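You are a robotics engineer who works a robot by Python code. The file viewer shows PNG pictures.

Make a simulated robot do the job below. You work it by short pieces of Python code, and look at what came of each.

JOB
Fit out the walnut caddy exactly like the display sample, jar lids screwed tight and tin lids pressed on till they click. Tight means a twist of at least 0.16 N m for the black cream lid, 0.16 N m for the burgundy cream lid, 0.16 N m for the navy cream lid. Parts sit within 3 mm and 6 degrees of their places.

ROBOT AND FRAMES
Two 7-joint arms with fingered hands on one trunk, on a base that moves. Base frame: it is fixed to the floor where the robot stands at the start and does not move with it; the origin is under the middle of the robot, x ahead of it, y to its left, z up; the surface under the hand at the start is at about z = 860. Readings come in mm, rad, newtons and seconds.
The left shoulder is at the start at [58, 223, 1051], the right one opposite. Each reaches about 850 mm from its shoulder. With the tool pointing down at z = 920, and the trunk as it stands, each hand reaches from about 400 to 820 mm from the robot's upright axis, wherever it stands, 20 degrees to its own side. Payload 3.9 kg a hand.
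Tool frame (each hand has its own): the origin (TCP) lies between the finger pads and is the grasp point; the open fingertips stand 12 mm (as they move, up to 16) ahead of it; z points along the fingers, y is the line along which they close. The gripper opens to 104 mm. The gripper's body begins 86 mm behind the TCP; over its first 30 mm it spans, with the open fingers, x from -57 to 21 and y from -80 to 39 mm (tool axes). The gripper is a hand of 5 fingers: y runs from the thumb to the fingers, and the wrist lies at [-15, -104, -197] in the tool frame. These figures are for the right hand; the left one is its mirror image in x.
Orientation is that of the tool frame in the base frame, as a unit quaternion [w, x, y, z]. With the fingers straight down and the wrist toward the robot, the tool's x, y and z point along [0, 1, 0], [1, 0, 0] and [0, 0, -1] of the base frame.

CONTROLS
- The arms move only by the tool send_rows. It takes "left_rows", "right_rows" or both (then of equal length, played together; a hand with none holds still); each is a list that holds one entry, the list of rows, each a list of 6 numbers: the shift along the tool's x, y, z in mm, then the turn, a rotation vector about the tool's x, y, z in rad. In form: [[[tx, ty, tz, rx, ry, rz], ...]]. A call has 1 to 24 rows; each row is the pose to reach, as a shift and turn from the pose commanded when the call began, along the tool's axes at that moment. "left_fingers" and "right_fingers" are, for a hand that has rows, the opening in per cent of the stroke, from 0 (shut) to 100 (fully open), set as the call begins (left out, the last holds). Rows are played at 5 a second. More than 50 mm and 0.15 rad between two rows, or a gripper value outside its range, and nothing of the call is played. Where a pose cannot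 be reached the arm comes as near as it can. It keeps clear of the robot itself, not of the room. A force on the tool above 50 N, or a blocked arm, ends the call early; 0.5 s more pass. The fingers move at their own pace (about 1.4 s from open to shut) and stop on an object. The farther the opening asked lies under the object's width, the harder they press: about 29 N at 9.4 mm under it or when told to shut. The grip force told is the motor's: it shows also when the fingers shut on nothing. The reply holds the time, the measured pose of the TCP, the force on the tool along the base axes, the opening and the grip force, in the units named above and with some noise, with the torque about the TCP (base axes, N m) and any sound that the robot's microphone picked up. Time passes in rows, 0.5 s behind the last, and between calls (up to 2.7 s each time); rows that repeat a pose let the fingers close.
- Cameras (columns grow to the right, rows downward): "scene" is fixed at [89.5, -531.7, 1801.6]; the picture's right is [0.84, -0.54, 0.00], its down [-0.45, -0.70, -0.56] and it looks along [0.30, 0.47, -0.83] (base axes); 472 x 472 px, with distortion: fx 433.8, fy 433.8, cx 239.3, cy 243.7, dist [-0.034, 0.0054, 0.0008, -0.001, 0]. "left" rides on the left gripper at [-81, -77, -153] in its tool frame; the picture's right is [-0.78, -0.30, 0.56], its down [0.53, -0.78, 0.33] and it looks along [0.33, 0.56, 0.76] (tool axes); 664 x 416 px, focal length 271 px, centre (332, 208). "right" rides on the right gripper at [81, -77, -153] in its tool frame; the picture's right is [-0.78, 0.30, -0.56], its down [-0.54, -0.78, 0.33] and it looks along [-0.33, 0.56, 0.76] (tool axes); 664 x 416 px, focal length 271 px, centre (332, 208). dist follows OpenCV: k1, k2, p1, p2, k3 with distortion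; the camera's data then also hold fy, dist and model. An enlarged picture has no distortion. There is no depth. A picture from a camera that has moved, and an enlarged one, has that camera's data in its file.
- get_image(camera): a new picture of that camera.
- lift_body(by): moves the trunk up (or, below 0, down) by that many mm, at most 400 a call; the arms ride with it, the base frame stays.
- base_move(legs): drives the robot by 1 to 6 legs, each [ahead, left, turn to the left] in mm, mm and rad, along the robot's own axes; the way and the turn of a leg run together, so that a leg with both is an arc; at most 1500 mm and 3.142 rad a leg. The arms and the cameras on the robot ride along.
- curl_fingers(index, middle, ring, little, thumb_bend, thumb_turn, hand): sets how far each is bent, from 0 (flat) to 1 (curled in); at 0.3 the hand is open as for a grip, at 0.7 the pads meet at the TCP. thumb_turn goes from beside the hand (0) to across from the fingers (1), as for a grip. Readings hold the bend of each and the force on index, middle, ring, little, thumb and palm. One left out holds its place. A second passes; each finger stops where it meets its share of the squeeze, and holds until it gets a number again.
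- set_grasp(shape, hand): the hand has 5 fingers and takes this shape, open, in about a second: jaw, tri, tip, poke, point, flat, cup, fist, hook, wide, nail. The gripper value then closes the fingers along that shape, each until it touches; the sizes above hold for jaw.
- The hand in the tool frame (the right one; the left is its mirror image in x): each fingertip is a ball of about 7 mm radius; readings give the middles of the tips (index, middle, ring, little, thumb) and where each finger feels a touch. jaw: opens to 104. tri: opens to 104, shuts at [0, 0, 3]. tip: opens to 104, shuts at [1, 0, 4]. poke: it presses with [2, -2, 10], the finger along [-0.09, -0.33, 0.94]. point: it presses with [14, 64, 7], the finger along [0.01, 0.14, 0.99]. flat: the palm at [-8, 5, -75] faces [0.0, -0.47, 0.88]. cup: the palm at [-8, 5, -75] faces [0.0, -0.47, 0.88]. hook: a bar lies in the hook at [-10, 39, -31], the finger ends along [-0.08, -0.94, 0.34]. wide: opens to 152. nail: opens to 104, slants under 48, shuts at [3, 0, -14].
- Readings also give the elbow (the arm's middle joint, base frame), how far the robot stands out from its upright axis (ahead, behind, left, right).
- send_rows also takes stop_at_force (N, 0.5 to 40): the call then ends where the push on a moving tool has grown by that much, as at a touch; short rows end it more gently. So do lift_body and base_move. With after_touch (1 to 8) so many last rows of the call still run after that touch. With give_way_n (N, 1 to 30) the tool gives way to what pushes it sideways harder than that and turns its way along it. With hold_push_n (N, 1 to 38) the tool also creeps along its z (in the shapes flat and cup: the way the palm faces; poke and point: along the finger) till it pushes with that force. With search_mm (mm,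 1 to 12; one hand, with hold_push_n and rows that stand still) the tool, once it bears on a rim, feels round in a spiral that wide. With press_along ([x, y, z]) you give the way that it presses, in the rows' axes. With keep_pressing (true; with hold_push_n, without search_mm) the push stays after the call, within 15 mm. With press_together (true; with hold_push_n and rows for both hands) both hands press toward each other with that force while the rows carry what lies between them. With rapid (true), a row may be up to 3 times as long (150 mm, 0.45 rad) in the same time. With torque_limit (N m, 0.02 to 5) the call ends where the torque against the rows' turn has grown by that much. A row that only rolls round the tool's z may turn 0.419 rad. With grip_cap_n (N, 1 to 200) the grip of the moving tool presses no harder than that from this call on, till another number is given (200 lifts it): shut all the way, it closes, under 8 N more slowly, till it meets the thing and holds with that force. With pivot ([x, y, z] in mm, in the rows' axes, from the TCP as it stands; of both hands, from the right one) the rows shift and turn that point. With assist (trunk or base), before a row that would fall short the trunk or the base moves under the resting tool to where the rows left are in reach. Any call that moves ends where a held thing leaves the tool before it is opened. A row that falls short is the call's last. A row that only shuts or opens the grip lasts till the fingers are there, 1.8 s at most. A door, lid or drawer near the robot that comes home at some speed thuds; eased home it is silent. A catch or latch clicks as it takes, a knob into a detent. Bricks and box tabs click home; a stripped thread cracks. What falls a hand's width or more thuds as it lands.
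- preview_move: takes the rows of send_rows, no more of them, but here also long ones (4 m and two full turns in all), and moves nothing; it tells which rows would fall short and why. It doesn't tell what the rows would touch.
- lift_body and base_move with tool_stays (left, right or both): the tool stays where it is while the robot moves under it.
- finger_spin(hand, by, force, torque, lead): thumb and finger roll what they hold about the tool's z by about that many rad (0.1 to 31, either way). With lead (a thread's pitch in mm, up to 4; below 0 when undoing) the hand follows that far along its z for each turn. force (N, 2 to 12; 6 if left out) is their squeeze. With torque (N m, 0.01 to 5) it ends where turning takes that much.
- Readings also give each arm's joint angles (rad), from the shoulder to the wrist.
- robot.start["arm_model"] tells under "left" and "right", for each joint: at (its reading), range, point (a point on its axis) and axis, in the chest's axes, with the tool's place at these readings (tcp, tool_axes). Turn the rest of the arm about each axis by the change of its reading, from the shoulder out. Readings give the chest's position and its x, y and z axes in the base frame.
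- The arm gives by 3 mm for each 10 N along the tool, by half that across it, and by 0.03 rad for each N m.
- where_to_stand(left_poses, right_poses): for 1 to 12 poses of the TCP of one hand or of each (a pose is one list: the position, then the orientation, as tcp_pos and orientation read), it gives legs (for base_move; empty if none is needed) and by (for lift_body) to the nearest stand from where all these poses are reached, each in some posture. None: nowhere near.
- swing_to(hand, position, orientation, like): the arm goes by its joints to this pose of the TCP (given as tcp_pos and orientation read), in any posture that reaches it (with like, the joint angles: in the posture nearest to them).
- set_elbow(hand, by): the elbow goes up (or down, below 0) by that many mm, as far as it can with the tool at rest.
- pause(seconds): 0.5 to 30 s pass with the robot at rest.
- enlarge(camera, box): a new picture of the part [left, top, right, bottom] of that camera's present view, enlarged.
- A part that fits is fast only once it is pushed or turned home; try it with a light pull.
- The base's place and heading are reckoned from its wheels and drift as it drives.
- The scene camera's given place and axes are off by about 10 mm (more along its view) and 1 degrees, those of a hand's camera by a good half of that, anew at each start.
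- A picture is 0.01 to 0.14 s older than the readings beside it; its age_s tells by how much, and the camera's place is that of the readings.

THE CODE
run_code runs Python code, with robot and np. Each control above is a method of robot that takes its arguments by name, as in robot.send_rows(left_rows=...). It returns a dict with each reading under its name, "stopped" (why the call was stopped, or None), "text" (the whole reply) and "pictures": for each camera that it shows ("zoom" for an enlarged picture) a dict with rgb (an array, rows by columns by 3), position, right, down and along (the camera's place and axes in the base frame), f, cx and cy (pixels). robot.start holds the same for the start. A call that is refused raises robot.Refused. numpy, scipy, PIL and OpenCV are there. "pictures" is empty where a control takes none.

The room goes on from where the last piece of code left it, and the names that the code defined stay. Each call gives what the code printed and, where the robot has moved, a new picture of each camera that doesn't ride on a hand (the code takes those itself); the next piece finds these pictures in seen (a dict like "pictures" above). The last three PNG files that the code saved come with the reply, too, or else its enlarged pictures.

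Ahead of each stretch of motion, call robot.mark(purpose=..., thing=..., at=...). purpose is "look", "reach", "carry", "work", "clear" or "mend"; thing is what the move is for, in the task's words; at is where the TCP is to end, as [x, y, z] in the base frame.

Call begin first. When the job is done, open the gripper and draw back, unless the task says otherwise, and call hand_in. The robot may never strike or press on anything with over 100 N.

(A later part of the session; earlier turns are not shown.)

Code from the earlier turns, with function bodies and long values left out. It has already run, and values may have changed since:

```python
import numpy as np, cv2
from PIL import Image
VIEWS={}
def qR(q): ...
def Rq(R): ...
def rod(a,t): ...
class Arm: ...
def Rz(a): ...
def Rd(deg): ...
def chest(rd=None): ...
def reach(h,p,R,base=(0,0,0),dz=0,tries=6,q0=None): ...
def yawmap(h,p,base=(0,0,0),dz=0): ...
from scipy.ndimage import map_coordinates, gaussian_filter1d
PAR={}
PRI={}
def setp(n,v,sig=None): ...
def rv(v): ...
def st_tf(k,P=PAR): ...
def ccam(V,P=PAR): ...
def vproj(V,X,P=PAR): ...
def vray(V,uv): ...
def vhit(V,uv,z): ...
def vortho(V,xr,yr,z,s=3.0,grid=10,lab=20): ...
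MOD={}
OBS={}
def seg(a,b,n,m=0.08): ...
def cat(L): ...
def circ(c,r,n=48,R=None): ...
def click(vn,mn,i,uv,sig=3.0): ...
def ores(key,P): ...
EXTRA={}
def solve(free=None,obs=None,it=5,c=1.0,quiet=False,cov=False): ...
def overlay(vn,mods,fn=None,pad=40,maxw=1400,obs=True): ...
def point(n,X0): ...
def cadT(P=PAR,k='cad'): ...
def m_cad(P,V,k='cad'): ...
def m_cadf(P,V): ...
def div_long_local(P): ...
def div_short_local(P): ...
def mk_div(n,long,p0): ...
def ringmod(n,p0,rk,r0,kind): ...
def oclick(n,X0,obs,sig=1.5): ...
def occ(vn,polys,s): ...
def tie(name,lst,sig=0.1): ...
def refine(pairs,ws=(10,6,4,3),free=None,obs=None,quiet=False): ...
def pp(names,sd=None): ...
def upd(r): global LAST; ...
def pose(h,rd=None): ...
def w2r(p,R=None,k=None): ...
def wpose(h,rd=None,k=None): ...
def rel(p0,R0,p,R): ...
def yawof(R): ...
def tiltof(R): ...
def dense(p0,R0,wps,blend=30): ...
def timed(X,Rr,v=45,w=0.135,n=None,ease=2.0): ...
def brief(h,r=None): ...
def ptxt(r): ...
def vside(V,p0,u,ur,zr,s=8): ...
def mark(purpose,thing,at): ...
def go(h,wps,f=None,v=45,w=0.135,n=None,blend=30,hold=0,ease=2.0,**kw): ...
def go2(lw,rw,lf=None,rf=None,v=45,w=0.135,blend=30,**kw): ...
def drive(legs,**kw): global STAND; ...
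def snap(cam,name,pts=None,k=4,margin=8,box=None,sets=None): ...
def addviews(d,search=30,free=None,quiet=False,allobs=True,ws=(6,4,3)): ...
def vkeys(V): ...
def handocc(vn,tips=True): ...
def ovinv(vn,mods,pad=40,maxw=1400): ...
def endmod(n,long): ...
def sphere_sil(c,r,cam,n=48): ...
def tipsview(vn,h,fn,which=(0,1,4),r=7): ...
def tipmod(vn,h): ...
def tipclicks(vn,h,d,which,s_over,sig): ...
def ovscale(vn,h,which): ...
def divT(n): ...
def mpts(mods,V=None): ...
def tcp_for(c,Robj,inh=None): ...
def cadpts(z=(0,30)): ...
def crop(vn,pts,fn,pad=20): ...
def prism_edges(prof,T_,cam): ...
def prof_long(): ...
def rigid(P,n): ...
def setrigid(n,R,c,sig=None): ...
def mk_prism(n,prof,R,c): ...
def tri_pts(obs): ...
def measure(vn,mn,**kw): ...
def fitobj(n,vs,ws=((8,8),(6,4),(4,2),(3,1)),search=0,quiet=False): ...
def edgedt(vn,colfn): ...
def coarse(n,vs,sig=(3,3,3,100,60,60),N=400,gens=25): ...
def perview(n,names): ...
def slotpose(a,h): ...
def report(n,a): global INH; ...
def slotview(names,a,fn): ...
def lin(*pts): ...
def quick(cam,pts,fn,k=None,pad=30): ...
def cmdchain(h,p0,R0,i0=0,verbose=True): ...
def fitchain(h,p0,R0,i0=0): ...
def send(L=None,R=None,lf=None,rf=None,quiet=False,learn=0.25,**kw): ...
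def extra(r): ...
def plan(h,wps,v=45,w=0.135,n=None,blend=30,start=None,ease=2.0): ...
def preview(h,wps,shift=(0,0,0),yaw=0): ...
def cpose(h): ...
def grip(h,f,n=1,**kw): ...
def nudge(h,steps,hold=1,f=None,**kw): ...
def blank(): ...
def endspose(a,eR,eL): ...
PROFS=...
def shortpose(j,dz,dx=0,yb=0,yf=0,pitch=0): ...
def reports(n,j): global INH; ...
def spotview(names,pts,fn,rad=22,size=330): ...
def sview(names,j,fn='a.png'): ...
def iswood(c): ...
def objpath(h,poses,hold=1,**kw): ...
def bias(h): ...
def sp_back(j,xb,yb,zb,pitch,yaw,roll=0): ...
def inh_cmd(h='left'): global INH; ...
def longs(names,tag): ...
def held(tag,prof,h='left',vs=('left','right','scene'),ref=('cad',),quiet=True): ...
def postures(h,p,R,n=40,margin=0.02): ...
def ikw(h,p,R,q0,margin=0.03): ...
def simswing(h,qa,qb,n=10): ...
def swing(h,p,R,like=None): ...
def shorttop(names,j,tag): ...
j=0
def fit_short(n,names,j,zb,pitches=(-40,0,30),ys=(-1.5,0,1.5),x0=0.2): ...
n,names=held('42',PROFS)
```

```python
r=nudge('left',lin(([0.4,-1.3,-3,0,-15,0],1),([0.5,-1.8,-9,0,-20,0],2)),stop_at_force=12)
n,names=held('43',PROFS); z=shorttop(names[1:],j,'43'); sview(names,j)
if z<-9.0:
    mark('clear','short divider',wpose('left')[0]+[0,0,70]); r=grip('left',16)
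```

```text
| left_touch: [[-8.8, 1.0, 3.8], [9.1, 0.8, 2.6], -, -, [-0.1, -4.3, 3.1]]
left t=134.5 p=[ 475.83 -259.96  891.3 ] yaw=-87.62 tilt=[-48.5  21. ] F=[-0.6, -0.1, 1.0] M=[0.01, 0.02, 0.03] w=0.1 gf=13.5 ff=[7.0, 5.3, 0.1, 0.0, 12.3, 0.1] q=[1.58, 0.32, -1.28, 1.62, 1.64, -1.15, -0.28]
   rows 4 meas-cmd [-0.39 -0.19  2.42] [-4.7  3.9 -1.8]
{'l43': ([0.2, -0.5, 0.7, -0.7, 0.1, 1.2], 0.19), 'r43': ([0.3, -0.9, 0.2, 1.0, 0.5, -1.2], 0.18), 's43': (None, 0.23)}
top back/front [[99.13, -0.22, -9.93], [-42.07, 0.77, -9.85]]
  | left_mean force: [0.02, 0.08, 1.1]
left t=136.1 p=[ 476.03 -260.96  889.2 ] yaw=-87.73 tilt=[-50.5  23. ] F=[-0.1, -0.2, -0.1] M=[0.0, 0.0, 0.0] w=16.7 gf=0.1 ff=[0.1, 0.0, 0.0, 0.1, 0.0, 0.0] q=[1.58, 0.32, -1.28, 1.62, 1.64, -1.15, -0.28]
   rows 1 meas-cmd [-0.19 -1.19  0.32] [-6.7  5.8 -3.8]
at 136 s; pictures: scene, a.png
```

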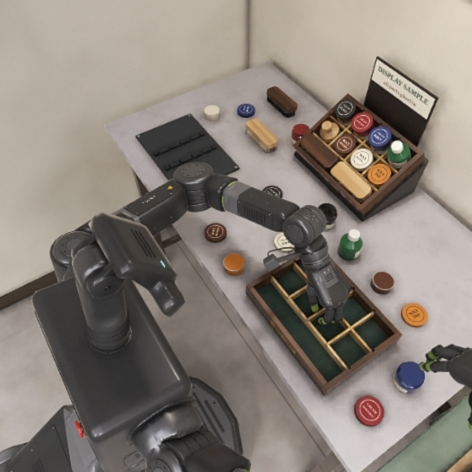

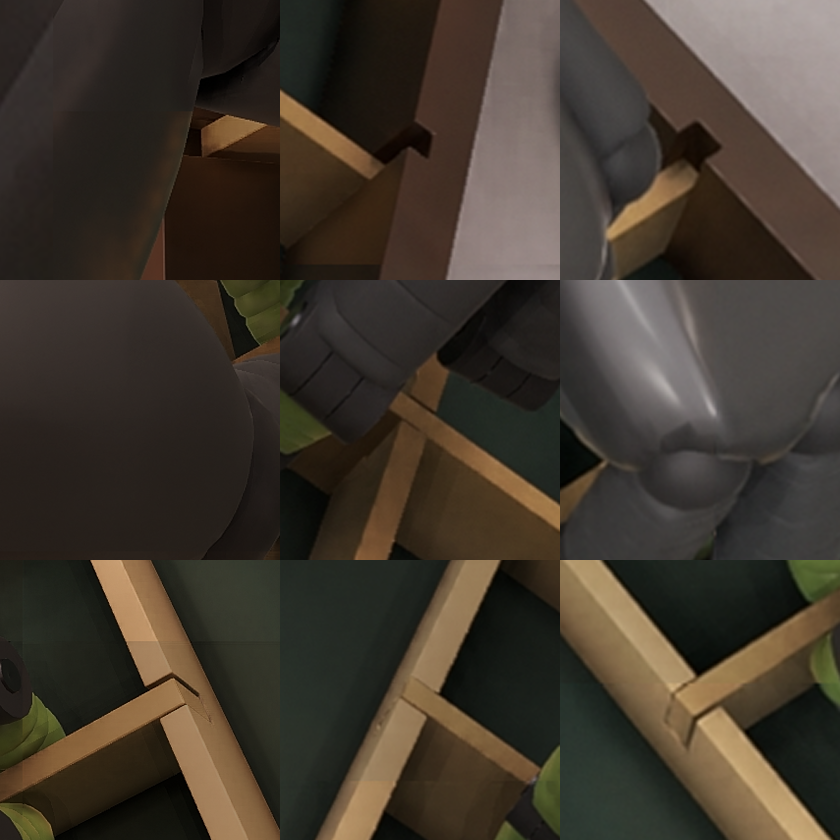

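```python
import resource
print(resource.getrusage(resource.RUSAGE_SELF).ru_maxrss/1e6, 'GB')
for k in [k for k in OBS if k[1][0] in 'HGT' and k[1] not in('Tbrown','Ttan') or k[1] in('D2b','Tbrown','Ttan')]: OBS.pop(k)
for k in [k for k in OBS if k[0][0]=='s' and k[0] not in('s0','s1','s2','s4','s16','s22')]: OBS.pop(k)
for k in [k for k in OBS if k[0][0]=='r' and k[0] not in('r0','r1','r2','r4','r16','r22','r31')]: OBS.pop(k)
for k in [k for k in OBS if k[0][0]=='l' and k[0] not in('l0','l1','l2','l3','l4','l5','l6','l7','l15','l16','l17','l22','l23','l31','l32','l34','l37','l38','l43')]: OBS.pop(k)
for v,ms in {'l22':['Lburg'],'l37':['Lburg'],'l38':['Lburg'],'l31':['Lneu','Lbrown'],'l32':['Lneu','Lbrown'],'l16':['Ltan'],'l6':['Ltan'],'l7':['Ltan'],'l5':['Ltan'],'r31':['Lblack']}.items():
    for m in ms: print(v,m,measure(v,m,w=4,search=10),end='; ')
for n in PAR:
    if n.startswith('v_'): PRI[n][1][:]=[.6,.6,.5,1.2,1.2,1.5]
EXTRA.pop('t',None)
sd=solve(it=8,c=1.5,quiet=True); sd=solve(it=4,c=0.7,quiet=True); print()
pp(['c_scene','c_left','c_right','st1','cad','cads','Lblack','Lneu','Lbrown','Ltan','Lburg','Lnavy'],sd)
for v in sorted({k[0] for k in OBS if k[0][0]!='s'}): print(v,PAR['v_'+v].round(1),'yaw %.0f'%yawof(pose(VIEWS[v]['cam'],VIEWS[v]['rd'])[1]),['%.2f'%np.median(np.abs(ores(k,PAR))) for k in OBS if k[0]==v])
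KEEP={'s0','s1','s2','l0','l1','l2','l4','r0','r1','r2','l16','l22','l31','l32','l37','r31','l3'}
def purge():
    for v,V in VIEWS.items():
        if v not in KEEP:
            for k in [k for k in V if k in('rgb','mask','occ') or k.startswith('dt_')]: V.pop(k)
purge(); blank()
```

```text
5.370176 GB
l22 Lburg 60; l37 Lburg 60; l38 Lburg 60; l31 Lneu 40; l31 Lbrown 58; l32 Lneu 47; l32 Lbrown 60; l16 Ltan 60; l6 Ltan 60; l7 Ltan 50; l5 Ltan 36; r31 Lblack 60; 
c_scene [-3.92  2.72  7.8   9.29 -0.75  3.32 -0.41] +-[0.93 0.66 1.48 0.36 0.77 1.   1.14]
c_left [-4.93 -0.7   6.39 -0.98 -7.63  5.92 -0.51] +-[0.34 0.27 0.49 0.47 0.45 0.52 0.43]
c_right [-3.42  2.    5.59 -4.05 -7.33  1.94  0.02] +-[0.43 0.38 0.58 0.63 0.55 0.68 0.63]
st1 [-0.23  0.08 -0.62] +-[0.53 0.51 1.07]
cad [ 479.72 -259.63   14.69  903.82] +-[0.55 0.51 1.2  0.61]
cads [107.84 147.32  11.79  29.52 -39.47  68.95   5.95   3.99  31.82] +-[0.07 0.1  0.01 0.03 0.04 0.05 0.02 0.02 0.11]
Lblack [604.85 107.65 873.38] +-[0.58 0.53 0.62]
Lneu [539.17 -45.52 870.35] +-[0.52 0.5  0.62]
Lbrown [401.98  81.11 870.29] +-[0.57 0.52 0.63]
Ltan [ 670.6  -378.93  870.4 ] +-[0.61 0.6  0.63]
Lburg [ 432.32 -483.39  873.31] +-[0.69 0.56 0.62]
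Lnavy [746.22 456.83 873.38] +-[0.86 0.69 0.63]
l0 [-0.2 -0.2 -0.8 -0.5  0.1  0.5] yaw 0 ['0.04', '0.11', '0.39', '0.06', '0.06']
l1 [-0.4  0.4  0.7 -0.7 -0.2 -0.3] yaw 0 ['0.17', '0.04', '0.08']
l15 [ 0.7  0.1 -0.1 -0.3  0.8  1.8] yaw 0 ['0.16', '0.04']
l16 [-0.4  0.2  0.9  0.5 -0.1 -0.2] yaw 1 ['0.29', '0.06']
l17 [ 0.5  0.3  1.  -0.5 -1.4  0. ] yaw 2 ['0.29']
l2 [ 0.5  0.1  0.1 -0.7  0.9 -0. ] yaw 0 ['0.23', '0.16', '0.17', '0.05', '0.10', '1.07']
l22 [ 0.4 -0.8 -0.4 -2.  -0.4 -0.1] yaw -89 ['0.27', '0.06']
l23 [ 0.1 -0.3  0.1 -0.7 -0.3 -0.1] yaw -92 ['0.20']
l3 [-0.6  0.1  0.3  0.  -0.9  1.1] yaw 0 ['0.32', '0.67', '0.03']
l31 [ 1.1 -1.6 -0.7 -0.2  0.1  0.5] yaw 90 ['0.24', '0.05', '0.07']
l32 [-0.2  0.  -0.9 -0.5  0.3  0.3] yaw 92 ['0.28', '0.05', '0.03']
l34 [ 0.1  0.7  0.3  0.2  0.3 -0.8] yaw 91 ['0.24']
l37 [ 0.6 -0.8  0.6 -0.2 -1.  -0.2] yaw -89 ['0.24', '0.09']
l38 [ 0.1  0.3  0.3  1.5 -0.8  0.4] yaw -86 ['0.17', '0.09']
l4 [-0.5  0.6 -0.3  0.1 -0.2 -3.8] yaw 1 ['0.17', '0.05']
l43 [-1.  -0.1  0.1 -0.1  0.8  0.3] yaw -88 ['0.12']
l5 [ 0.1 -0.1 -0.4 -0.3  0.1 -0.1] yaw 1 ['0.15', '0.04']
l6 [-0.2 -0.3 -0.4 -0.2  1.  -0.1] yaw -9 ['0.16', '0.05']
l7 [-0.2 -0.5 -0.3  0.4  0.9  0.5] yaw 1 ['0.19', '0.08']
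r0 [ 0.2  0.2 -0.2 -0.2 -0.5 -0.4] yaw 0 ['0.03', '0.07', '0.10', '0.18', '0.15']
r1 [-0.8  0.4  0.6  0.2  0.5  1.6] yaw 0 ['0.17', '0.02', '0.05']
r16 [-0.2 -0.3 -0.3 -0.1 -0.1 -0.4] yaw 85 ['0.16']
r2 [ 0.7  1.5 -0.2 -0.8 -0.3  0.1] yaw 85 ['0.22', '0.08', '0.10', '0.09', '0.73']
r22 [-0.1 -0.6  0.1  0.1  0.5  0.7] yaw 85 ['0.21']
r31 [ 0.4 -0.   0.1  1.  -0.1 -1.1] yaw 85 ['0.18', '0.04']
r4 [-0.2  0.1 -0.2 -0.4  0.2 -0.6] yaw 85 ['0.20', '0.34']
at 136 s; pictures: a.png
```

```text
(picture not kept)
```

```python
def prof(vn,c,half=42,zr=(855,930),s=4.5):
    V=VIEWS[vn]; d=np.array([c[0],c[1],0])-ccam(V)[0]; u=np.array([d[1],-d[0],0]); u/=np.linalg.norm(u)
    return vside(V,c,u,[-half,half],zr,s)
def cyl(n,p0,parts,shape=None):
    """solid of revolution; PAR[n]=[x,y]; parts: list of (kind,key) with PAR[key]=[r,z0,z1]"""
    setp(n,p0)
    def fn(P,V):
        c=P[n]; cam=ccam(V)[0] if V else np.array([0,0,2000.]); L=[]
        key=(V['name'] if V else None)
        if key not in fn.a: fn.a[key]=(np.arctan2(cam[1]-c[1],cam[0]-c[0]),np.hypot(cam[0]-c[0],cam[1]-c[1]))
        a0,D=fn.a[key]
        for kind,k in parts:
            r,z0,z1=P[k]; al=np.arccos(min(PRI[k][0][0]/D,0.99))
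            def arc(z,a,b,m):
                t=a0+np.linspace(a,b,m); return np.stack([c[0]+r*np.cos(t),c[1]+r*np.sin(t),np.full(m,z)],1),np.stack([-np.sin(t),np.cos(t),0*t],1)
            if 't' in kind: L.append(arc(z1,0,2*np.pi*47/48,48))
            if 'f' in kind: L.append(arc(z1,al,2*np.pi-al,24))
            if 'b' in kind: L.append(arc(z0,-al*0.95,al*0.95,24))
            if 's' in kind:
                for s in(-1,1):
                    x,y=c[0]+r*np.cos(a0+s*al),c[1]+r*np.sin(a0+s*al); L.append(seg([x,y,z0],[x,y,z1],8,0.15))
        return cat(L)
    fn.a={}; MOD[n]=([n]+[k for _,k in parts],fn,'edge')
setp('jneck',[25.3,896,907.5]); setp('jbody',[28,862,893]); setp('tin',[27,862,884]); setp('jlid',[30,862,873.3]); setp('tlid',[29.3,862,870.3])
cyl('Jblack',[671,-47.5],[('t','jneck'),('bs','jbody')]); cyl('Jnavy',[544,-479],[('t','jneck'),('bs','jbody')])
cyl('Jburg',vhit(VIEWS['s2'],np.array([302,129])*6,907)[:2],[('t','jneck'),('bs','jbody')])
cyl('Cbrown',[663.5,-276],[('fbs','tin')]); cyl('Ctan',[387.5,-34],[('fbs','tin')]); cyl('Cneu',vhit(VIEWS['s1'],[700+571,400+259],884)[:2],[('fbs','tin')])
for n_,L_ in(('black','Lblack'),('burg','Lburg'),('navy','Lnavy')): cyl('O'+n_,PAR[L_][:2],[('fb','jlid')])
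for n_,L_ in(('neu','Lneu'),('tan','Ltan'),('brown','Lbrown')): cyl('O'+n_,PAR[L_][:2],[('fb','tlid')])
handocc('l4')
pr={'Jblack':['s2','l0','l1','r0','r2'],'Jnavy':['s2','r1','r2','l22','l37'],'Jburg':['s2','l2'],'Cbrown':['s2','l1','r0','r1','l4'],'Ctan':['s2','r0','r31'],'Cneu':['s2'],
'Oblack':['s2','l0','r0','r31'],'Oburg':['s2','r1','r2','l37'],'Oneu':['s2','l0','l1','r0'],'Otan':['s2','l1','r1','l4'],'Obrown':['s2','l31']}
pl=[(v,m) for m in pr for v in pr[m]]; fr=list(pr)+['jneck','jbody','tin','jlid','tlid']
EXTRA['tab']=(['jbody','tin','jlid','tlid'],lambda P:np.array([P['jbody'][1]-P['tin'][1],P['jlid'][1]-P['tin'][1],P['tlid'][1]-P['tin'][1]])/0.5)
PRI['jneck'][1][1]=0.01; PRI['jbody'][1][2]=0.01
for v,m in pl: measure(v,m,w=6,search=15)
solve(free=fr,obs=pl,it=5,c=3,quiet=True); sd=refine(pl,(8,6,4,3),free=fr,obs=pl); pp(fr,sd)
def tile(ims,fn,cols=4,size=340):
    ims=[cv2.resize(i,(int(i.shape[1]*size/max(i.shape[:2])),int(i.shape[0]*size/max(i.shape[:2]))),interpolation=cv2.INTER_AREA) for i in ims]
    rows=(len(ims)+cols-1)//cols; can=np.zeros((rows*size,cols*size,3),np.uint8)
    for k,i in enumerate(ims): can[k//cols*size:k//cols*size+i.shape[0],k%cols*size:k%cols*size+i.shape[1]]=i
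    Image.fromarray(can).save(fn)
tile([overlay(v,[m],pad=15) for v,m in [('s2','Jblack'),('l1','Jblack'),('r2','Jnavy'),('l22','Jnavy'),('s2','Jburg'),('l2','Jburg'),('l4','Cbrown'),('s2','Cneu'),('r31','Oblack'),('l37','Oburg'),('l4','Otan'),('r31','Ctan')]],'a.png')
```

```text
s2/Jblack n84 m0.48; l0/Jblack n86 m0.26; l1/Jblack n88 m0.30; r0/Jblack n74 m0.53; r2/Jblack n72 m0.16; s2/Jnavy n86 m0.27; r1/Jnavy n88 m0.36; r2/Jnavy n87 m0.27; l22/Jnavy n64 m0.27; l37/Jnavy n54 m0.44; s2/Jburg n58 m0.22; l2/Jburg n47 m0.88; s2/Cbrown n63 m0.53; l1/Cbrown n64 m0.94; r0/Cbrown n64 m0.41; r1/Cbrown n64 m0.42; l4/Cbrown n62 m0.80; s2/Ctan n63 m0.58; r0/Ctan n38 m0.86; r31/Ctan n32 m1.13; s2/Cneu n58 m1.33; s2/Oblack n48 m0.13; l0/Oblack n48 m0.33; r0/Oblack n48 m0.24; r31/Oblack n48 m0.24; s2/Oburg n48 m0.30; r1/Oburg n48 m0.43; r2/Oburg n48 m0.30; l37/Oburg n45 m0.38; s2/Oneu n47 m0.33; l0/Oneu n48 m0.56; l1/Oneu n47 m0.15; r0/Oneu n42 m0.24; s2/Otan n48 m0.12; l1/Otan n48 m0.15; r1/Otan n48 m0.13; l4/Otan n48 m0.11; s2/Obrown n48 m0.07; l31/Obrown n27 m0.07
Jblack [671.87 -44.61] +-[0.04 0.04]
Jnavy [ 544.14 -478.69] +-[0.04 0.03]
Jburg [811.5  247.81] +-[0.1  0.07]
Cbrown [ 662.41 -275.59] +-[0.08 0.04]
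Ctan [387.45 -34.69] +-[0.06 0.08]
Cneu [639.52 499.31] +-[0.19 0.27]
Oblack [604.83 107.58] +-[0.05 0.06]
Oburg [ 432.27 -483.44] +-[0.04 0.04]
Oneu [539.17 -45.61] +-[0.04 0.04]
Otan [ 670.62 -378.93] +-[0.06 0.04]
Obrown [401.97  81.06] +-[0.08 0.11]
jneck [ 25.37 896.   907.93] +-[0.02 0.01 0.04]
jbody [ 28.3  862.84 893.  ] +-[0.04 0.11 0.01]
tin [ 26.06 861.31 883.52] +-[0.04 0.12 0.13]
jlid [ 29.57 860.55 872.2 ] +-[0.03 0.09 0.08]
tlid [ 29.51 860.12 869.48] +-[0.03 0.09 0.08]
at 136 s; pictures: a.png
```

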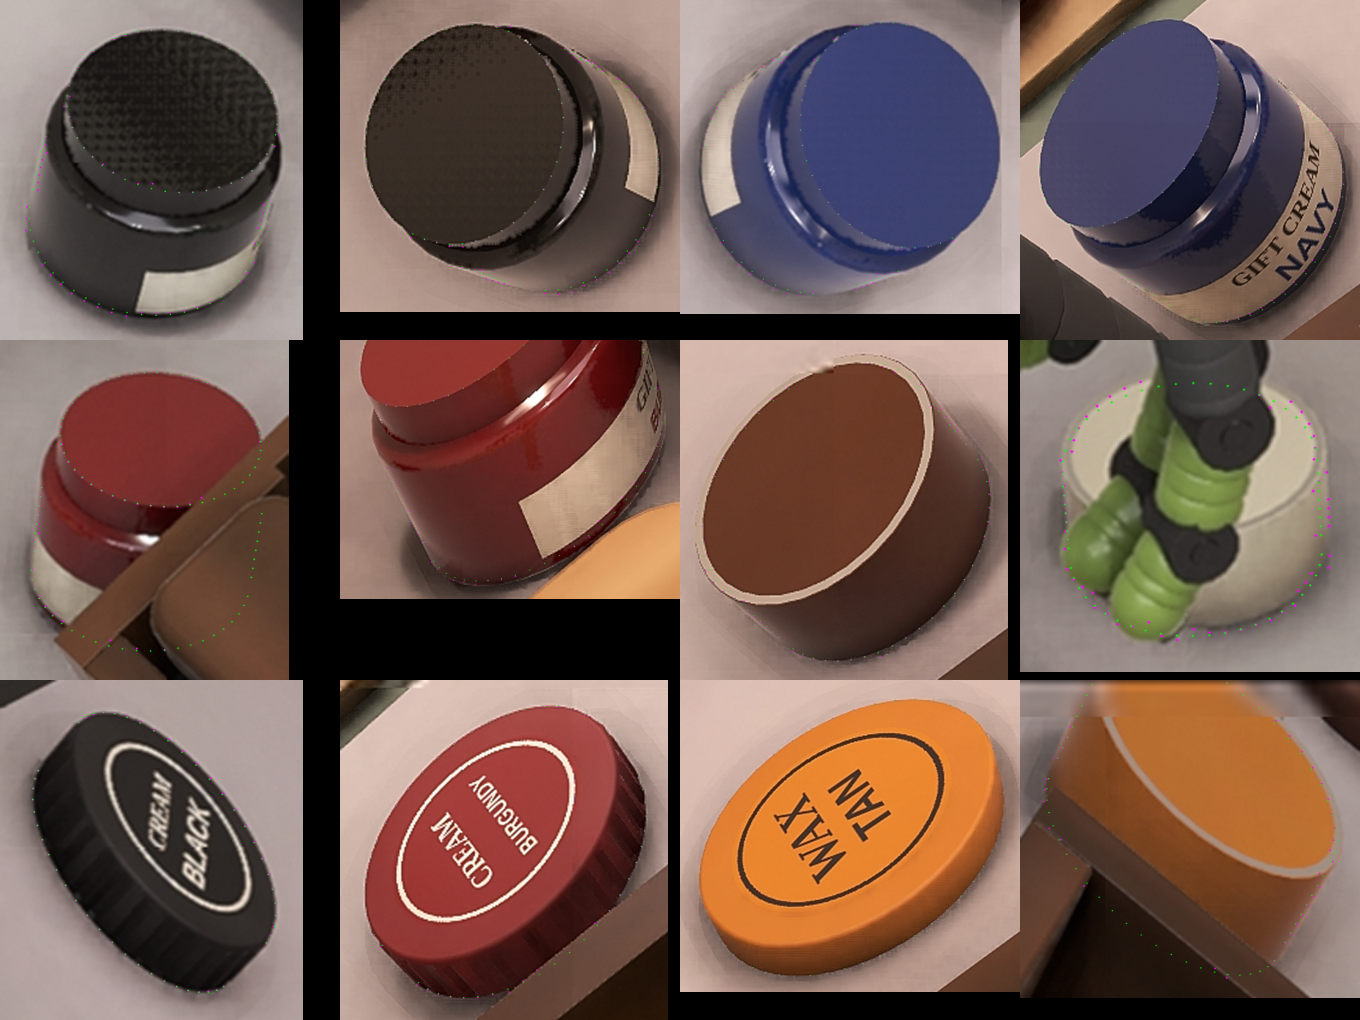

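```python
def topview(vn,c,half=32,s=5,R=None):
    V=VIEWS[vn]; g=np.arange(half,-half,-1/s); Xg,Yg=np.meshgrid(g,g,indexing='ij'); X=np.stack([Xg,Yg,0*Xg],-1)
    if R is not None: X=X@R.T
    uv=vproj(V,X+c).astype(np.float32); return cv2.remap(V['rgb'],uv[...,0],uv[...,1],cv2.INTER_CUBIC)
def textang(im,s=5):
    g=im.astype(float).mean(2); n_=g.shape[0]; yy,xx=np.mgrid[:n_,:n_]-n_/2; m=np.hypot(xx,yy)<18.3*s; w=np.abs(g-np.median(g[m]))[m]; w=np.clip(w-0.2*w.max(),0,None)
    X=-yy[m]/s; Y=-xx[m]/s; best=[]
    for a_ in np.arange(0,180,0.5):
        t=X*np.cos(np.radians(a_))+Y*np.sin(np.radians(a_)); h=gaussian_filter1d(np.histogram(t,bins=200,range=(-20,20),weights=w)[0],1.5); best.append((np.diff(h)**2).sum()+0.02*(h**2).sum())
    return np.argmax(best)*0.5
ims=[]
for m,v in(('Lblack','l0'),('Lburg','r2'),('Lnavy','l3'),('Lbrown','s2'),('Lneu','l0'),('Ltan','l1')):
    im=topview(v,PAR[m]); print(m,textang(im)); ims.append(im)
def unwrap(vn,c,r,zr,s=2):
    V=VIEWS[vn]; a_=np.radians(np.arange(-180,180,1/s)); zs=np.arange(zr[1],zr[0],-0.25); A,Zg=np.meshgrid(a_,zs)
    X=np.stack([c[0]+r*np.cos(A),c[1]+r*np.sin(A),Zg],-1); uv=vproj(V,X).astype(np.float32); im=cv2.remap(V['rgb'],uv[...,0],uv[...,1],cv2.INTER_CUBIC)
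    d=ccam(V)[0]-X; vis=(d[...,0]*np.cos(A)+d[...,1]*np.sin(A))/np.linalg.norm(d[...,:2],axis=-1); return im,vis
def unwrapm(vs,c,r,zr):
    L=[unwrap(v,c,r,zr) for v in vs]; k=np.argmax([l[1] for l in L],0); im=np.choose(k[...,None],[l[0] for l in L]).copy(); im[np.max([l[1] for l in L],0)<0.05]=0
    for a_ in range(-180,180,30): cv2.line(im,((a_+180)*2,0),((a_+180)*2,10),(255,255,0)); cv2.putText(im,str(a_),((a_+180)*2+2,20),0,0.4,(255,255,0))
    return im
tile(ims,'a.png',6,220)
setp('bcap',[12.5,935,949]); setp('bbody',[27,861,915]); cyl('Bot',[654.5,-159.5],[('t','bcap'),('bs','bbody')]); PRI['bcap'][1][1]=0.01; PRI['bbody'][1][2]=0.01
setp('dknob',[12,900,910]); setp('dbase',[26,861,884]); cyl('Dau',[488,182],[('s','dknob'),('fbs','dbase')]); PRI['dknob'][1][1:]=0.01
pl=[(v,'Bot') for v in('s2','l0','l1','r0','r1','r2')]+[(v,'Dau') for v in('s2','s0','l0')]; fr=['Bot','bcap','bbody','Dau','dknob','dbase']
for v,m in pl: measure(v,m,w=6,search=15)
solve(free=fr,obs=pl,it=5,c=3,quiet=True); sd=refine(pl,(8,6,4,3),free=fr,obs=pl); pp(fr,sd)
Image.fromarray(np.concatenate([unwrapm(['s2','l0','l1','r2'],PAR['Jblack'],28.3,(860,890)),unwrapm(['l22','r1','r2','l37'],PAR['Jnavy'],28.3,(860,890)),unwrapm(['l2'],PAR['Jburg'],28.3,(860,890)),unwrapm(['s2','l0','l1','r2','l16'],PAR['Bot'],PAR['bbody'][0],(860,915))])).save('b.png')
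tile([prof('r2',PAR['Bot'],50,(855,975)),prof('s2',PAR['Dau'],50,(845,935)),overlay('s2',['Dau'],pad=40),overlay('r2',['Bot'],pad=20)],'c.png',4,340)
```

```text
Lblack 5.5
Lburg 5.0
Lnavy 135.5
Lbrown 137.5
Lneu 71.5
Ltan 83.5
s2/Bot n86 m0.39; l0/Bot n83 m0.86; l1/Bot n85 m0.44; r0/Bot n84 m0.40; r1/Bot n86 m0.38; r2/Bot n79 m0.55; s2/Dau n72 m0.34; s0/Dau n72 m0.26; l0/Dau n52 m0.25
Bot [ 658.4  -156.48] +-[0.04 0.03]
bcap [ 13.75 935.   942.81] +-[0.03 0.01 0.06]
bbody [ 27.41 858.87 915.  ] +-[0.04 0.13 0.01]
Dau [487.89 185.85] +-[0.05 0.11]
dknob [ 14.8 900.  910. ] +-[0.05 0.01 0.01]
dbase [ 27.71 861.45 881.1 ] +-[0.07 0.25 0.29]
at 136 s; pictures: a.png, b.png, c.png
```

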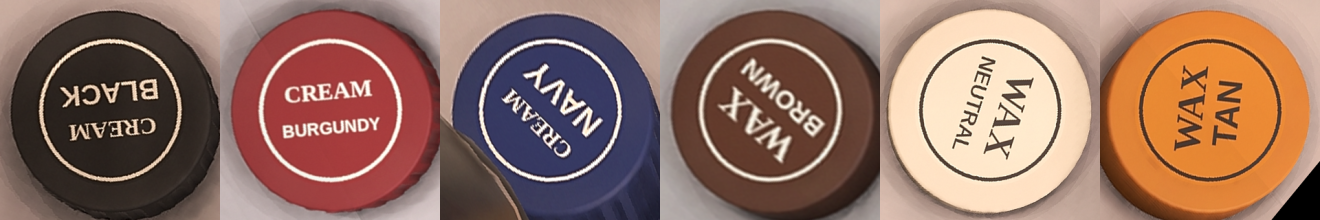

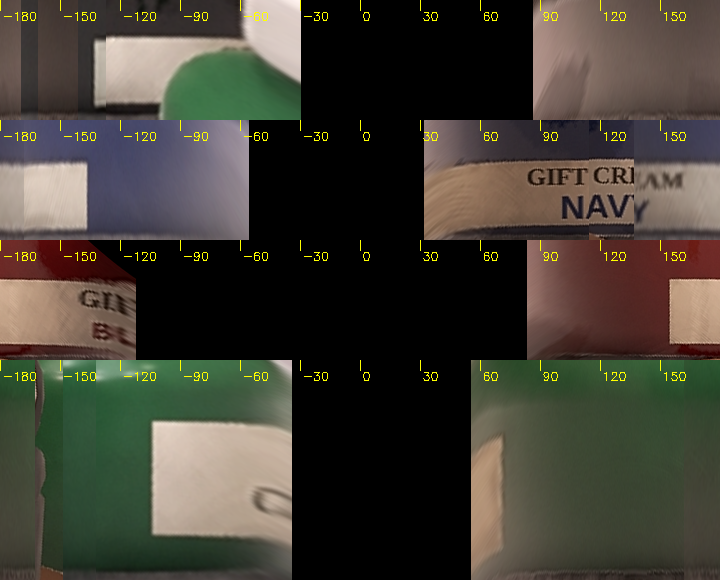

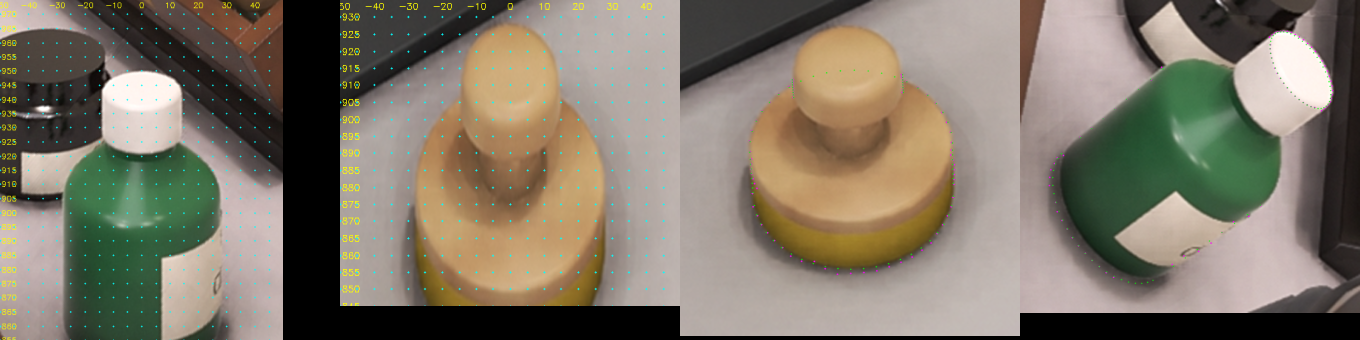

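```python
A_=tri_pts([('s0',np.array([765,444])*2.832),('l0',np.array([1008,215])*1.897),('r0',np.array([497,124])*1.897)])
B_=tri_pts([('s0',np.array([623,306])*2.832),('l0',np.array([656,463])*1.897)])
C_=tri_pts([('s0',np.array([740,195])*2.832),('l0',np.array([517,249])*1.897)])
print(A_,B_,C_,np.linalg.norm(A_-B_),np.linalg.norm(C_-B_))
y=(B_-A_)/np.linalg.norm(B_-A_); x=C_-B_; x-=y*(x@y); x/=np.linalg.norm(x); setrigid('smp',np.stack([x,y,np.cross(x,y)],1),(A_+C_)/2)
def m_smp(P,V):
    X,T=m_cad(P,V); Rc,cc=cadT(P); R,c=rigid(P,'smp'); return (X-cc)@Rc@R.T+c,T@Rc@R.T
MOD['smp']=(['smp'],m_smp,'edge')
sd=fitobj('smp',['s2','l0','r2','l1'],search=10); pp(['smp'],sd); Rs_,cs_=rigid(PAR,'smp')
# lid rings in the sample, in caddy coordinates
for nm,c0,kind,rk in [('black',(64,103.5,18),'bright','rk_jl'),('burg',(64,34.5,18),'bright','rk_jl'),('navy',(64,-34.5,18),'bright','rk_jl'),('brown',(-5,34.5,-6),'bright','rk_tl'),('neu',(-5,-34.5,-6),'dark','rk_tl'),('tan',(-5,-103.5,-6),'dark','rk_tl')]:
    n='smp_'+nm; setp(n,c0); MOD[n]=([n],lambda P,V,n=n,rk=rk:circ(cs_+Rs_@P[n],P[rk][0],60,Rs_),kind)
    fitobj(n,['s2','l0','r2'],search=15,quiet=True); print(nm,PAR[n].round(1))
def m_brush(n,frame=None):
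    def fn(P,V):
        L,W,rr,z1,z0=P['brs']; p=P[n]; pts=[]
        for s in(-1,1):
            pts+=[seg([s*W/2,-L/2+rr,0],[s*W/2,L/2-rr,0],14,0.02),seg([-W/2+rr,s*L/2,0],[W/2-rr,s*L/2,0],5,0.05)]
        X,T=cat(pts); R=Rz(p[2]/1000); X=X@R.T+[p[0],p[1],0]; T=T@R.T
        Rf,cf=frame or (np.eye(3),np.array([0,0,860.2])); cam=(ccam(V)[0]-cf)@Rf if V else np.array([0,0,2e3])
        key=V['name'] if V else None
        if key not in fn.a:
            nrm=np.stack([T[:,1],-T[:,0],0*T[:,0]],1); nrm*=np.sign(((X-[p[0],p[1],0])*nrm).sum(1))[:,None]; fn.a[key]=((cam-X)*nrm).sum(1)>0
        X=X+np.where(fn.a[key],z0,z1)[:,None]*[0,0,1.]
        return X@Rf.T+cf,T@Rf.T
    fn.a={}; MOD[n]=([n,'brs'],fn,'edge')
im1=topview('l0',cs_+Rs_@[-60,0,12],150,4.5,Rs_)[500:950]; im2=topview('s2',cs_+Rs_@[-60,0,12],150,4.5,Rs_)[500:950]
Image.fromarray(np.concatenate([im1,im2])).save('a.png')
Image.fromarray(np.concatenate([vortho(VIEWS[v],[660,900],[220,500],900,s=2.4) for v in('s2','l2')],1)).save('b.png')
```

```text
[741.605 -94.667 913.432] [741.133 195.251 917.369] [ 932.031  201.295 1018.284] 289.9454864595564 216.01534579474477
s2/smp n227 m0.22; l0/smp n183 m0.46; r2/smp n131 m0.36; l1/smp n149 m0.59
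smp [ 834.17   51.94  967.55    3.81   -0.84 -525.46] +-[0.05 0.03 0.05 0.32 0.36 0.67]
black [ 64.  103.4  19.7]
burg [64.  34.5 19.6]
navy [ 64.  -34.4  19.6]
brown [-5.  34.5 -4.1]
neu [ -5.  -34.5  -4.2]
tan [  -5.  -103.4   -4.2]
at 136 s; pictures: a.png, b.png
```

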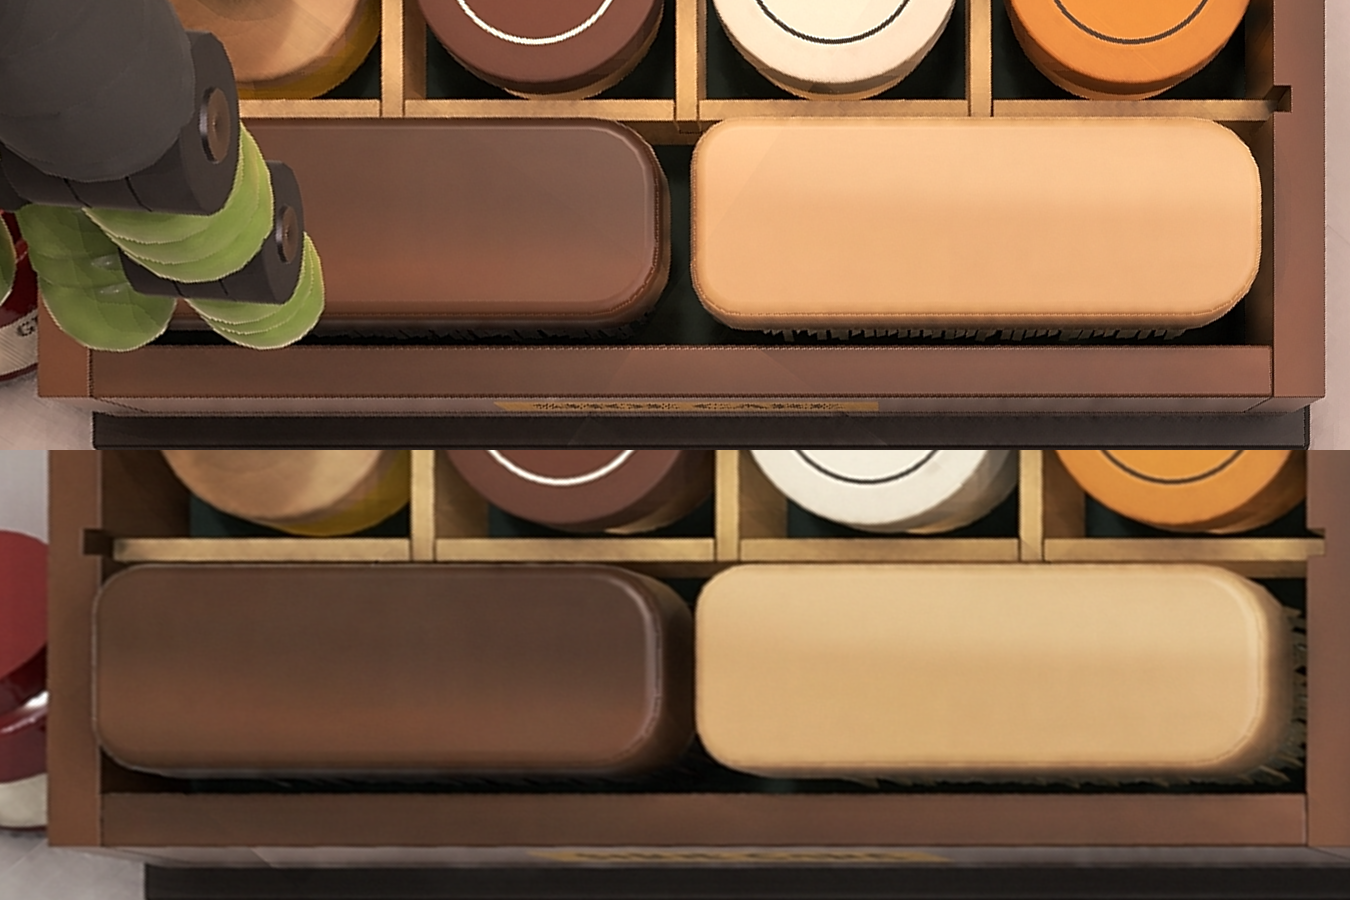

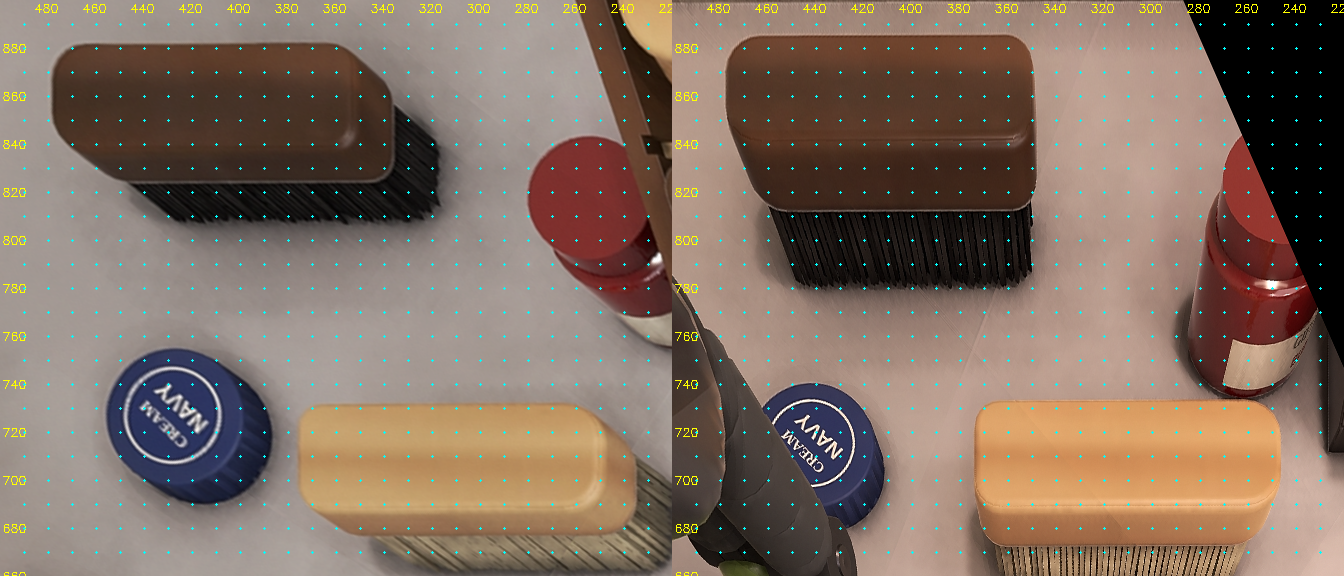

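```python
setp('brs',[125,45,15,40.5,22],[5,5,0.01,5,5])
setp('Bdark',[859,411,5]); m_brush('Bdark'); setp('Blight',[709,309,3]); m_brush('Blight')
fr_=(Rs_,cs_+Rs_@[0,0,-31.8]); setp('smp_bd',[-69,66,0]); m_brush('smp_bd',fr_); setp('smp_bl',[-69,-66,0]); m_brush('smp_bl',fr_)
pl=[(v,m) for m in('Bdark','Blight') for v in('s2','l2')]+[(v,m) for m in('smp_bd','smp_bl') for v in('s2','l0','r2')]; fr=['brs','Bdark','Blight','smp_bd','smp_bl']
for v,m in pl: measure(v,m,w=8,search=0)
solve(free=fr,obs=pl,it=5,c=3,quiet=True); sd=refine(pl,(10,8,6,4,3),free=fr,obs=pl); pp(fr,sd)
tile([overlay(v,[m],pad=15) for v,m in [('s2','Bdark'),('l2','Bdark'),('s2','Blight'),('l2','Blight'),('s2','smp_bd'),('l0','smp_bl')]],'a.png',3,440)
```

```text
s2/Bdark n37 m1.13; l2/Bdark n38 m1.38; s2/Blight n29 m0.57; l2/Blight n37 m0.81; s2/smp_bd n38 m0.71; l0/smp_bd n30 m0.40; r2/smp_bd n33 m1.64; s2/smp_bl n37 m0.18; l0/smp_bl n38 m0.38; r2/smp_bl n38 m0.90
brs [127.15  49.3   15.    41.64  28.65] +-[0.16 0.11 0.01 0.16 0.2 ]
Bdark [856.36 412.8   15.36] +-[0.26 0.14 5.55]
Blight [706.54 310.7    2.99] +-[0.17 0.13 2.8 ]
smp_bd [-70.98  67.    -3.49] +-[0.08 0.2  2.47]
smp_bl [-70.96 -66.98  -0.54] +-[0.06 0.1  1.9 ]
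at 136 s; pictures: a.png
```

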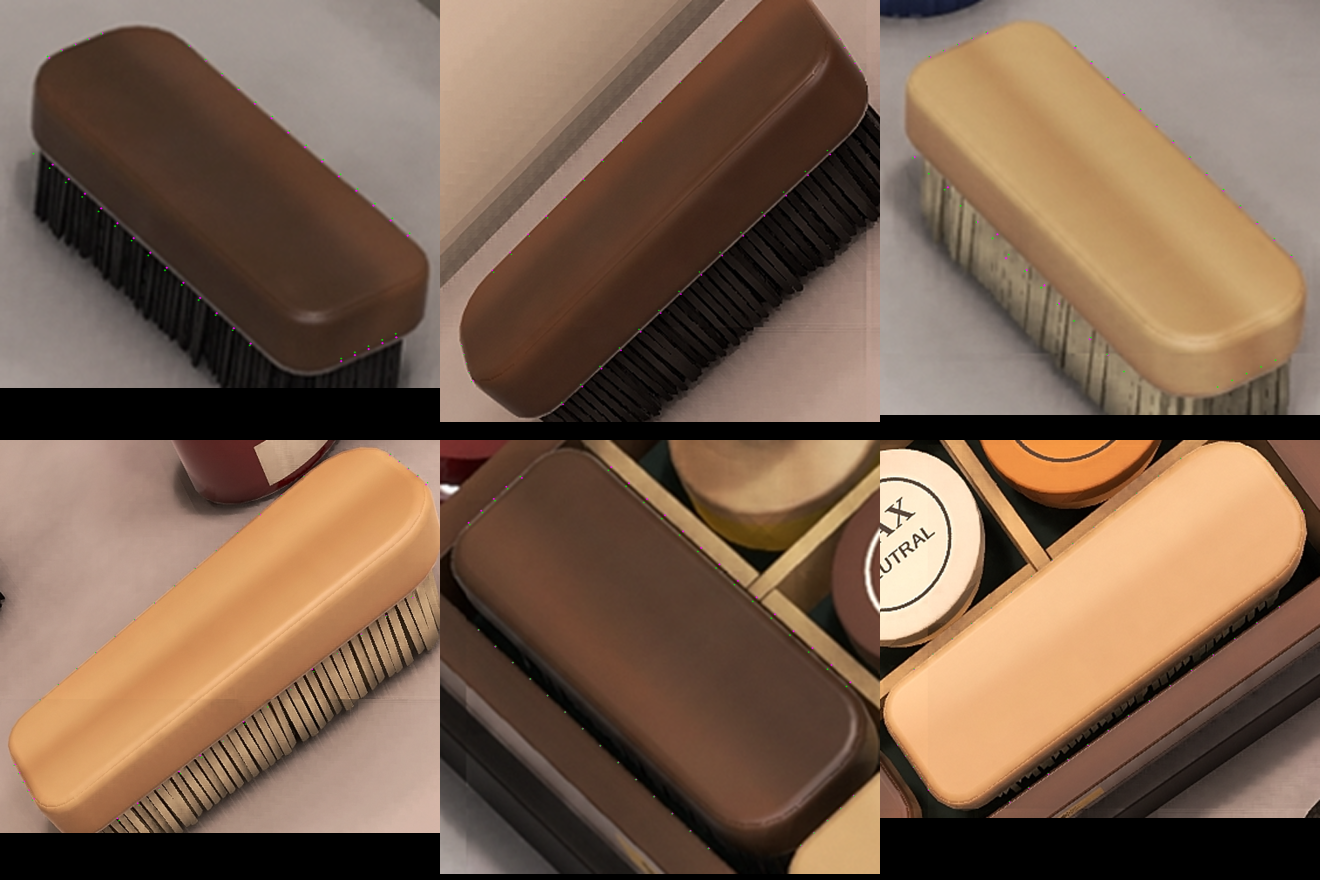

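```python
ZT=860.2
def cell(row,col,z=0):
    Rc,cc=cadT(); return cc+Rc@[{0:64.0,1:-5.0,2:-69.0}[row],[103.45,34.5,-34.5,-103.45][col] if row<2 else [67,-67][col],z]
CY=np.degrees(PAR['cad'][2]/1000)
TXT={'black':185.5,'burg':5.0,'navy':135.5,'brown':137.5,'neu':-108.5,'tan':83.5}
p,R=cpose('left'); lid=np.r_[PAR['Lbrown'][:2],876]; tin=np.r_[PAR['Cbrown'],895]
psi=70
wp=[(p+[0,0,55],R),(lid+[20,-30,70],Rd(psi)),(lid+[0,0,22],Rd(psi))]
print(ptxt(preview('left',wp+[(lid,Rd(psi)),(lid+[0,0,70],Rd(psi)),(tin+[-60,0,70],Rd(-30)),(tin,Rd(-30)),(tin+[0,0,50],Rd(-30)),(cell(1,1,50),Rd(psi-136.7)),(cell(1,1,0),Rd(psi-136.7))]))); blank()
```

```text
every row is in reach
at 136 s; pictures: scene, a.png
```

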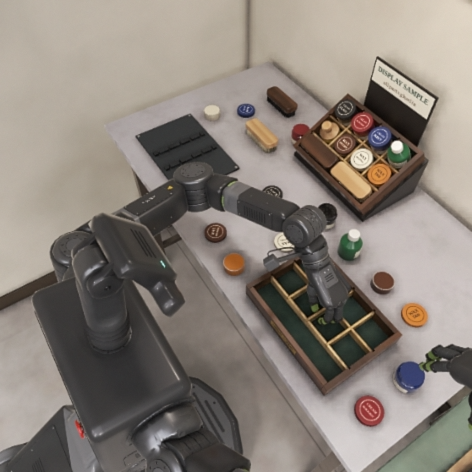

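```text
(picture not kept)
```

```python
mark('reach','brown wax lid',lid)
r=go('left',wp,f=68,v=45,w=0.145,blend=35); print(r['left_fingertips'])
def look(cam,vn,mods,k=4,extra_pts=None,fit=True):
    X=mpts(mods) if extra_pts is None else np.r_[mpts(mods),extra_pts]
    snap(cam,vn,X,k=k)
    if cam!='scene': handocc(vn)
    if fit and cam!='scene':
        pr=[(vn,m) for m in mods]
        for v,m in pr: measure(v,m,w=5,search=12)
        solve(free=['v_'+vn],obs=pr,it=5,c=3,quiet=True); refine(pr,(5,3),free=['v_'+vn],obs=pr,quiet=True)
        print(vn,PAR['v_'+vn].round(1),['%s n%d m%.2f'%(m,len(OBS[(v,m)]['idx']),np.median(np.abs(ores((v,m),PAR)))) for v,m in pr if (v,m) in OBS])
look('left','l44',['Lbrown','Lblack']); overlay('l44',['Lbrown'],'a.png',pad=250,maxw=900)
```

```text
left t=141.2 p=[402.32  81.15 899.1 ] yaw=69.93 tilt=[-3.9  0.7] F=[-0.5, 0.1, -0.3] M=[0.04, -0.03, -0.02] w=71.2 gf=0.1 ff=[0.0, 0.0, 0.0, 0.0, 0.0, 0.0] q=[2.37, 0.79, -2.12, 2.31, 1.52, -1.78, 2.59]
   rows 23 meas-cmd [0.34 0.03 1.1 ] [-3.9  0.7 -1.2]
[[-9.0, 41.4, 3.8], [7.3, 43.1, 4.1], [25.0, -7.2, -56.3], [36.1, -8.1, -62.2], [0.6, -43.2, 2.4]]
l44 [-0.9 -1.3 -0.5 -1.3  0.5  0.3] ['Lbrown n60 m0.23', 'Lblack n51 m0.20']
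at 141 s; pictures: scene, a.png
```

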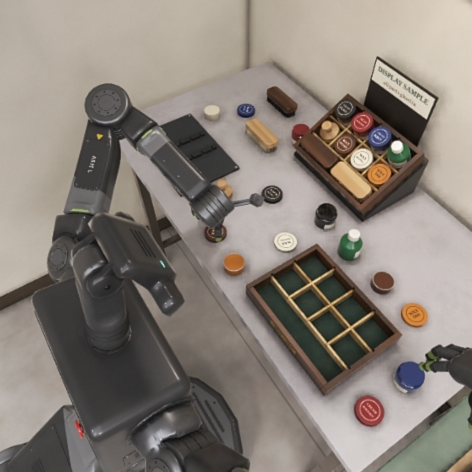

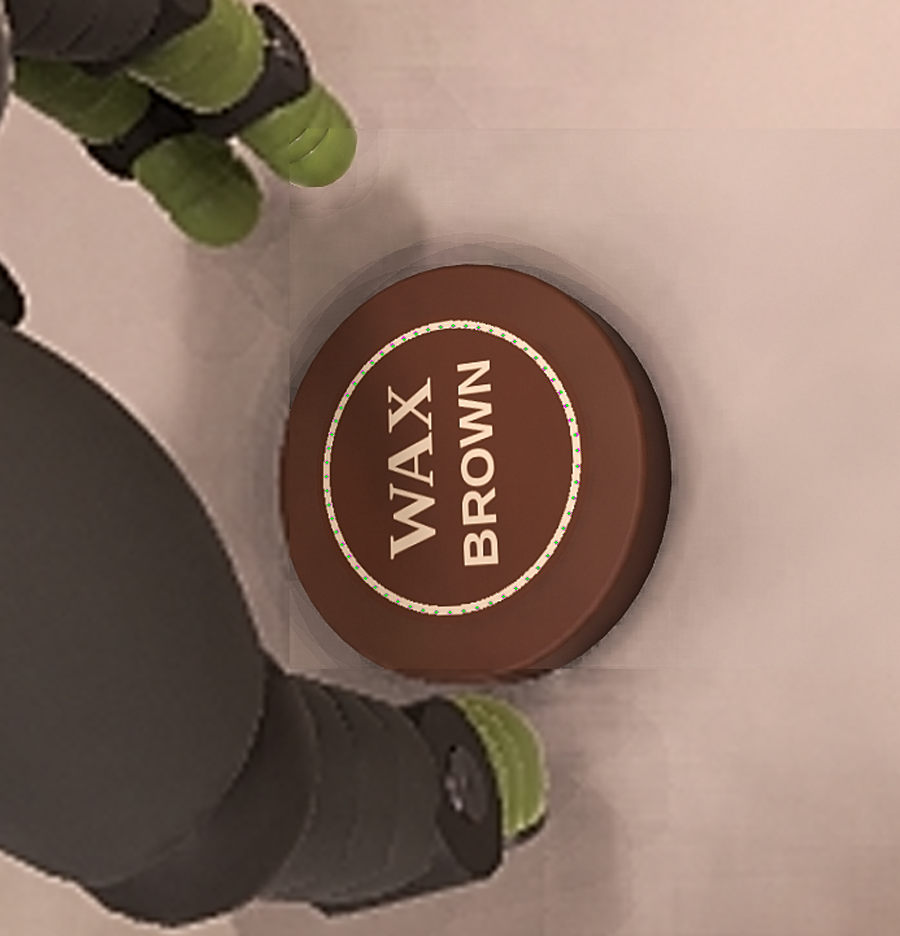

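```python
lid=np.r_[PAR['Lbrown'][:2]+[0.5,0.7],870.0]
r=go('left',[(lid,Rd(psi))],v=10,stop_at_force=2.0,learn=0); print(r['left_fingertips'])
blank()
```

```text
STOPPED: stopped in row 5 (left hand): the force on the tool changed by as much as was asked; the commanded pose now lies on the row's line, as far along as the tool got
  | stopped in row 5 (left hand): the force on the tool changed by as much as was asked; the commanded pose now lies on the row's line, as far along as the tool got
left t=143.3 p=[402.82  82.54 871.8 ] yaw=69.93 tilt=[-2.   0.3] F=[0.6, 0.4, 0.3] M=[-0.01, 0.01, 0.0] w=71.4 gf=0.0 ff=[0.0, 0.3, 0.1, 0.1, 0.0, 0.0] q=[2.3, 0.78, -2.17, 2.31, 1.44, -1.74, 2.63]
   rows 5 meas-cmd [0.34 0.73 1.8 ] [-2.   0.3 -1.2]
[[-9.0, 41.4, 3.8], [9.1, 43.2, 3.9], [25.0, -7.2, -56.3], [36.1, -8.1, -62.2], [0.6, -43.2, 2.4]]
at 143 s; pictures: scene, a.png
```

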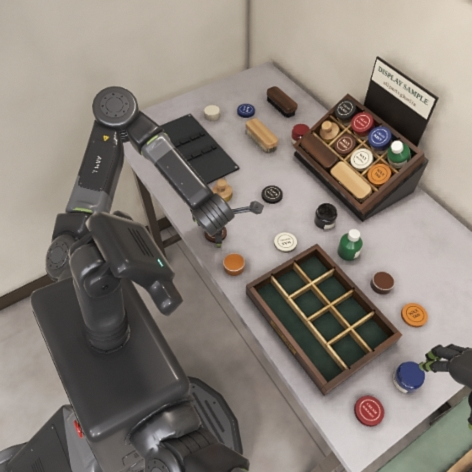

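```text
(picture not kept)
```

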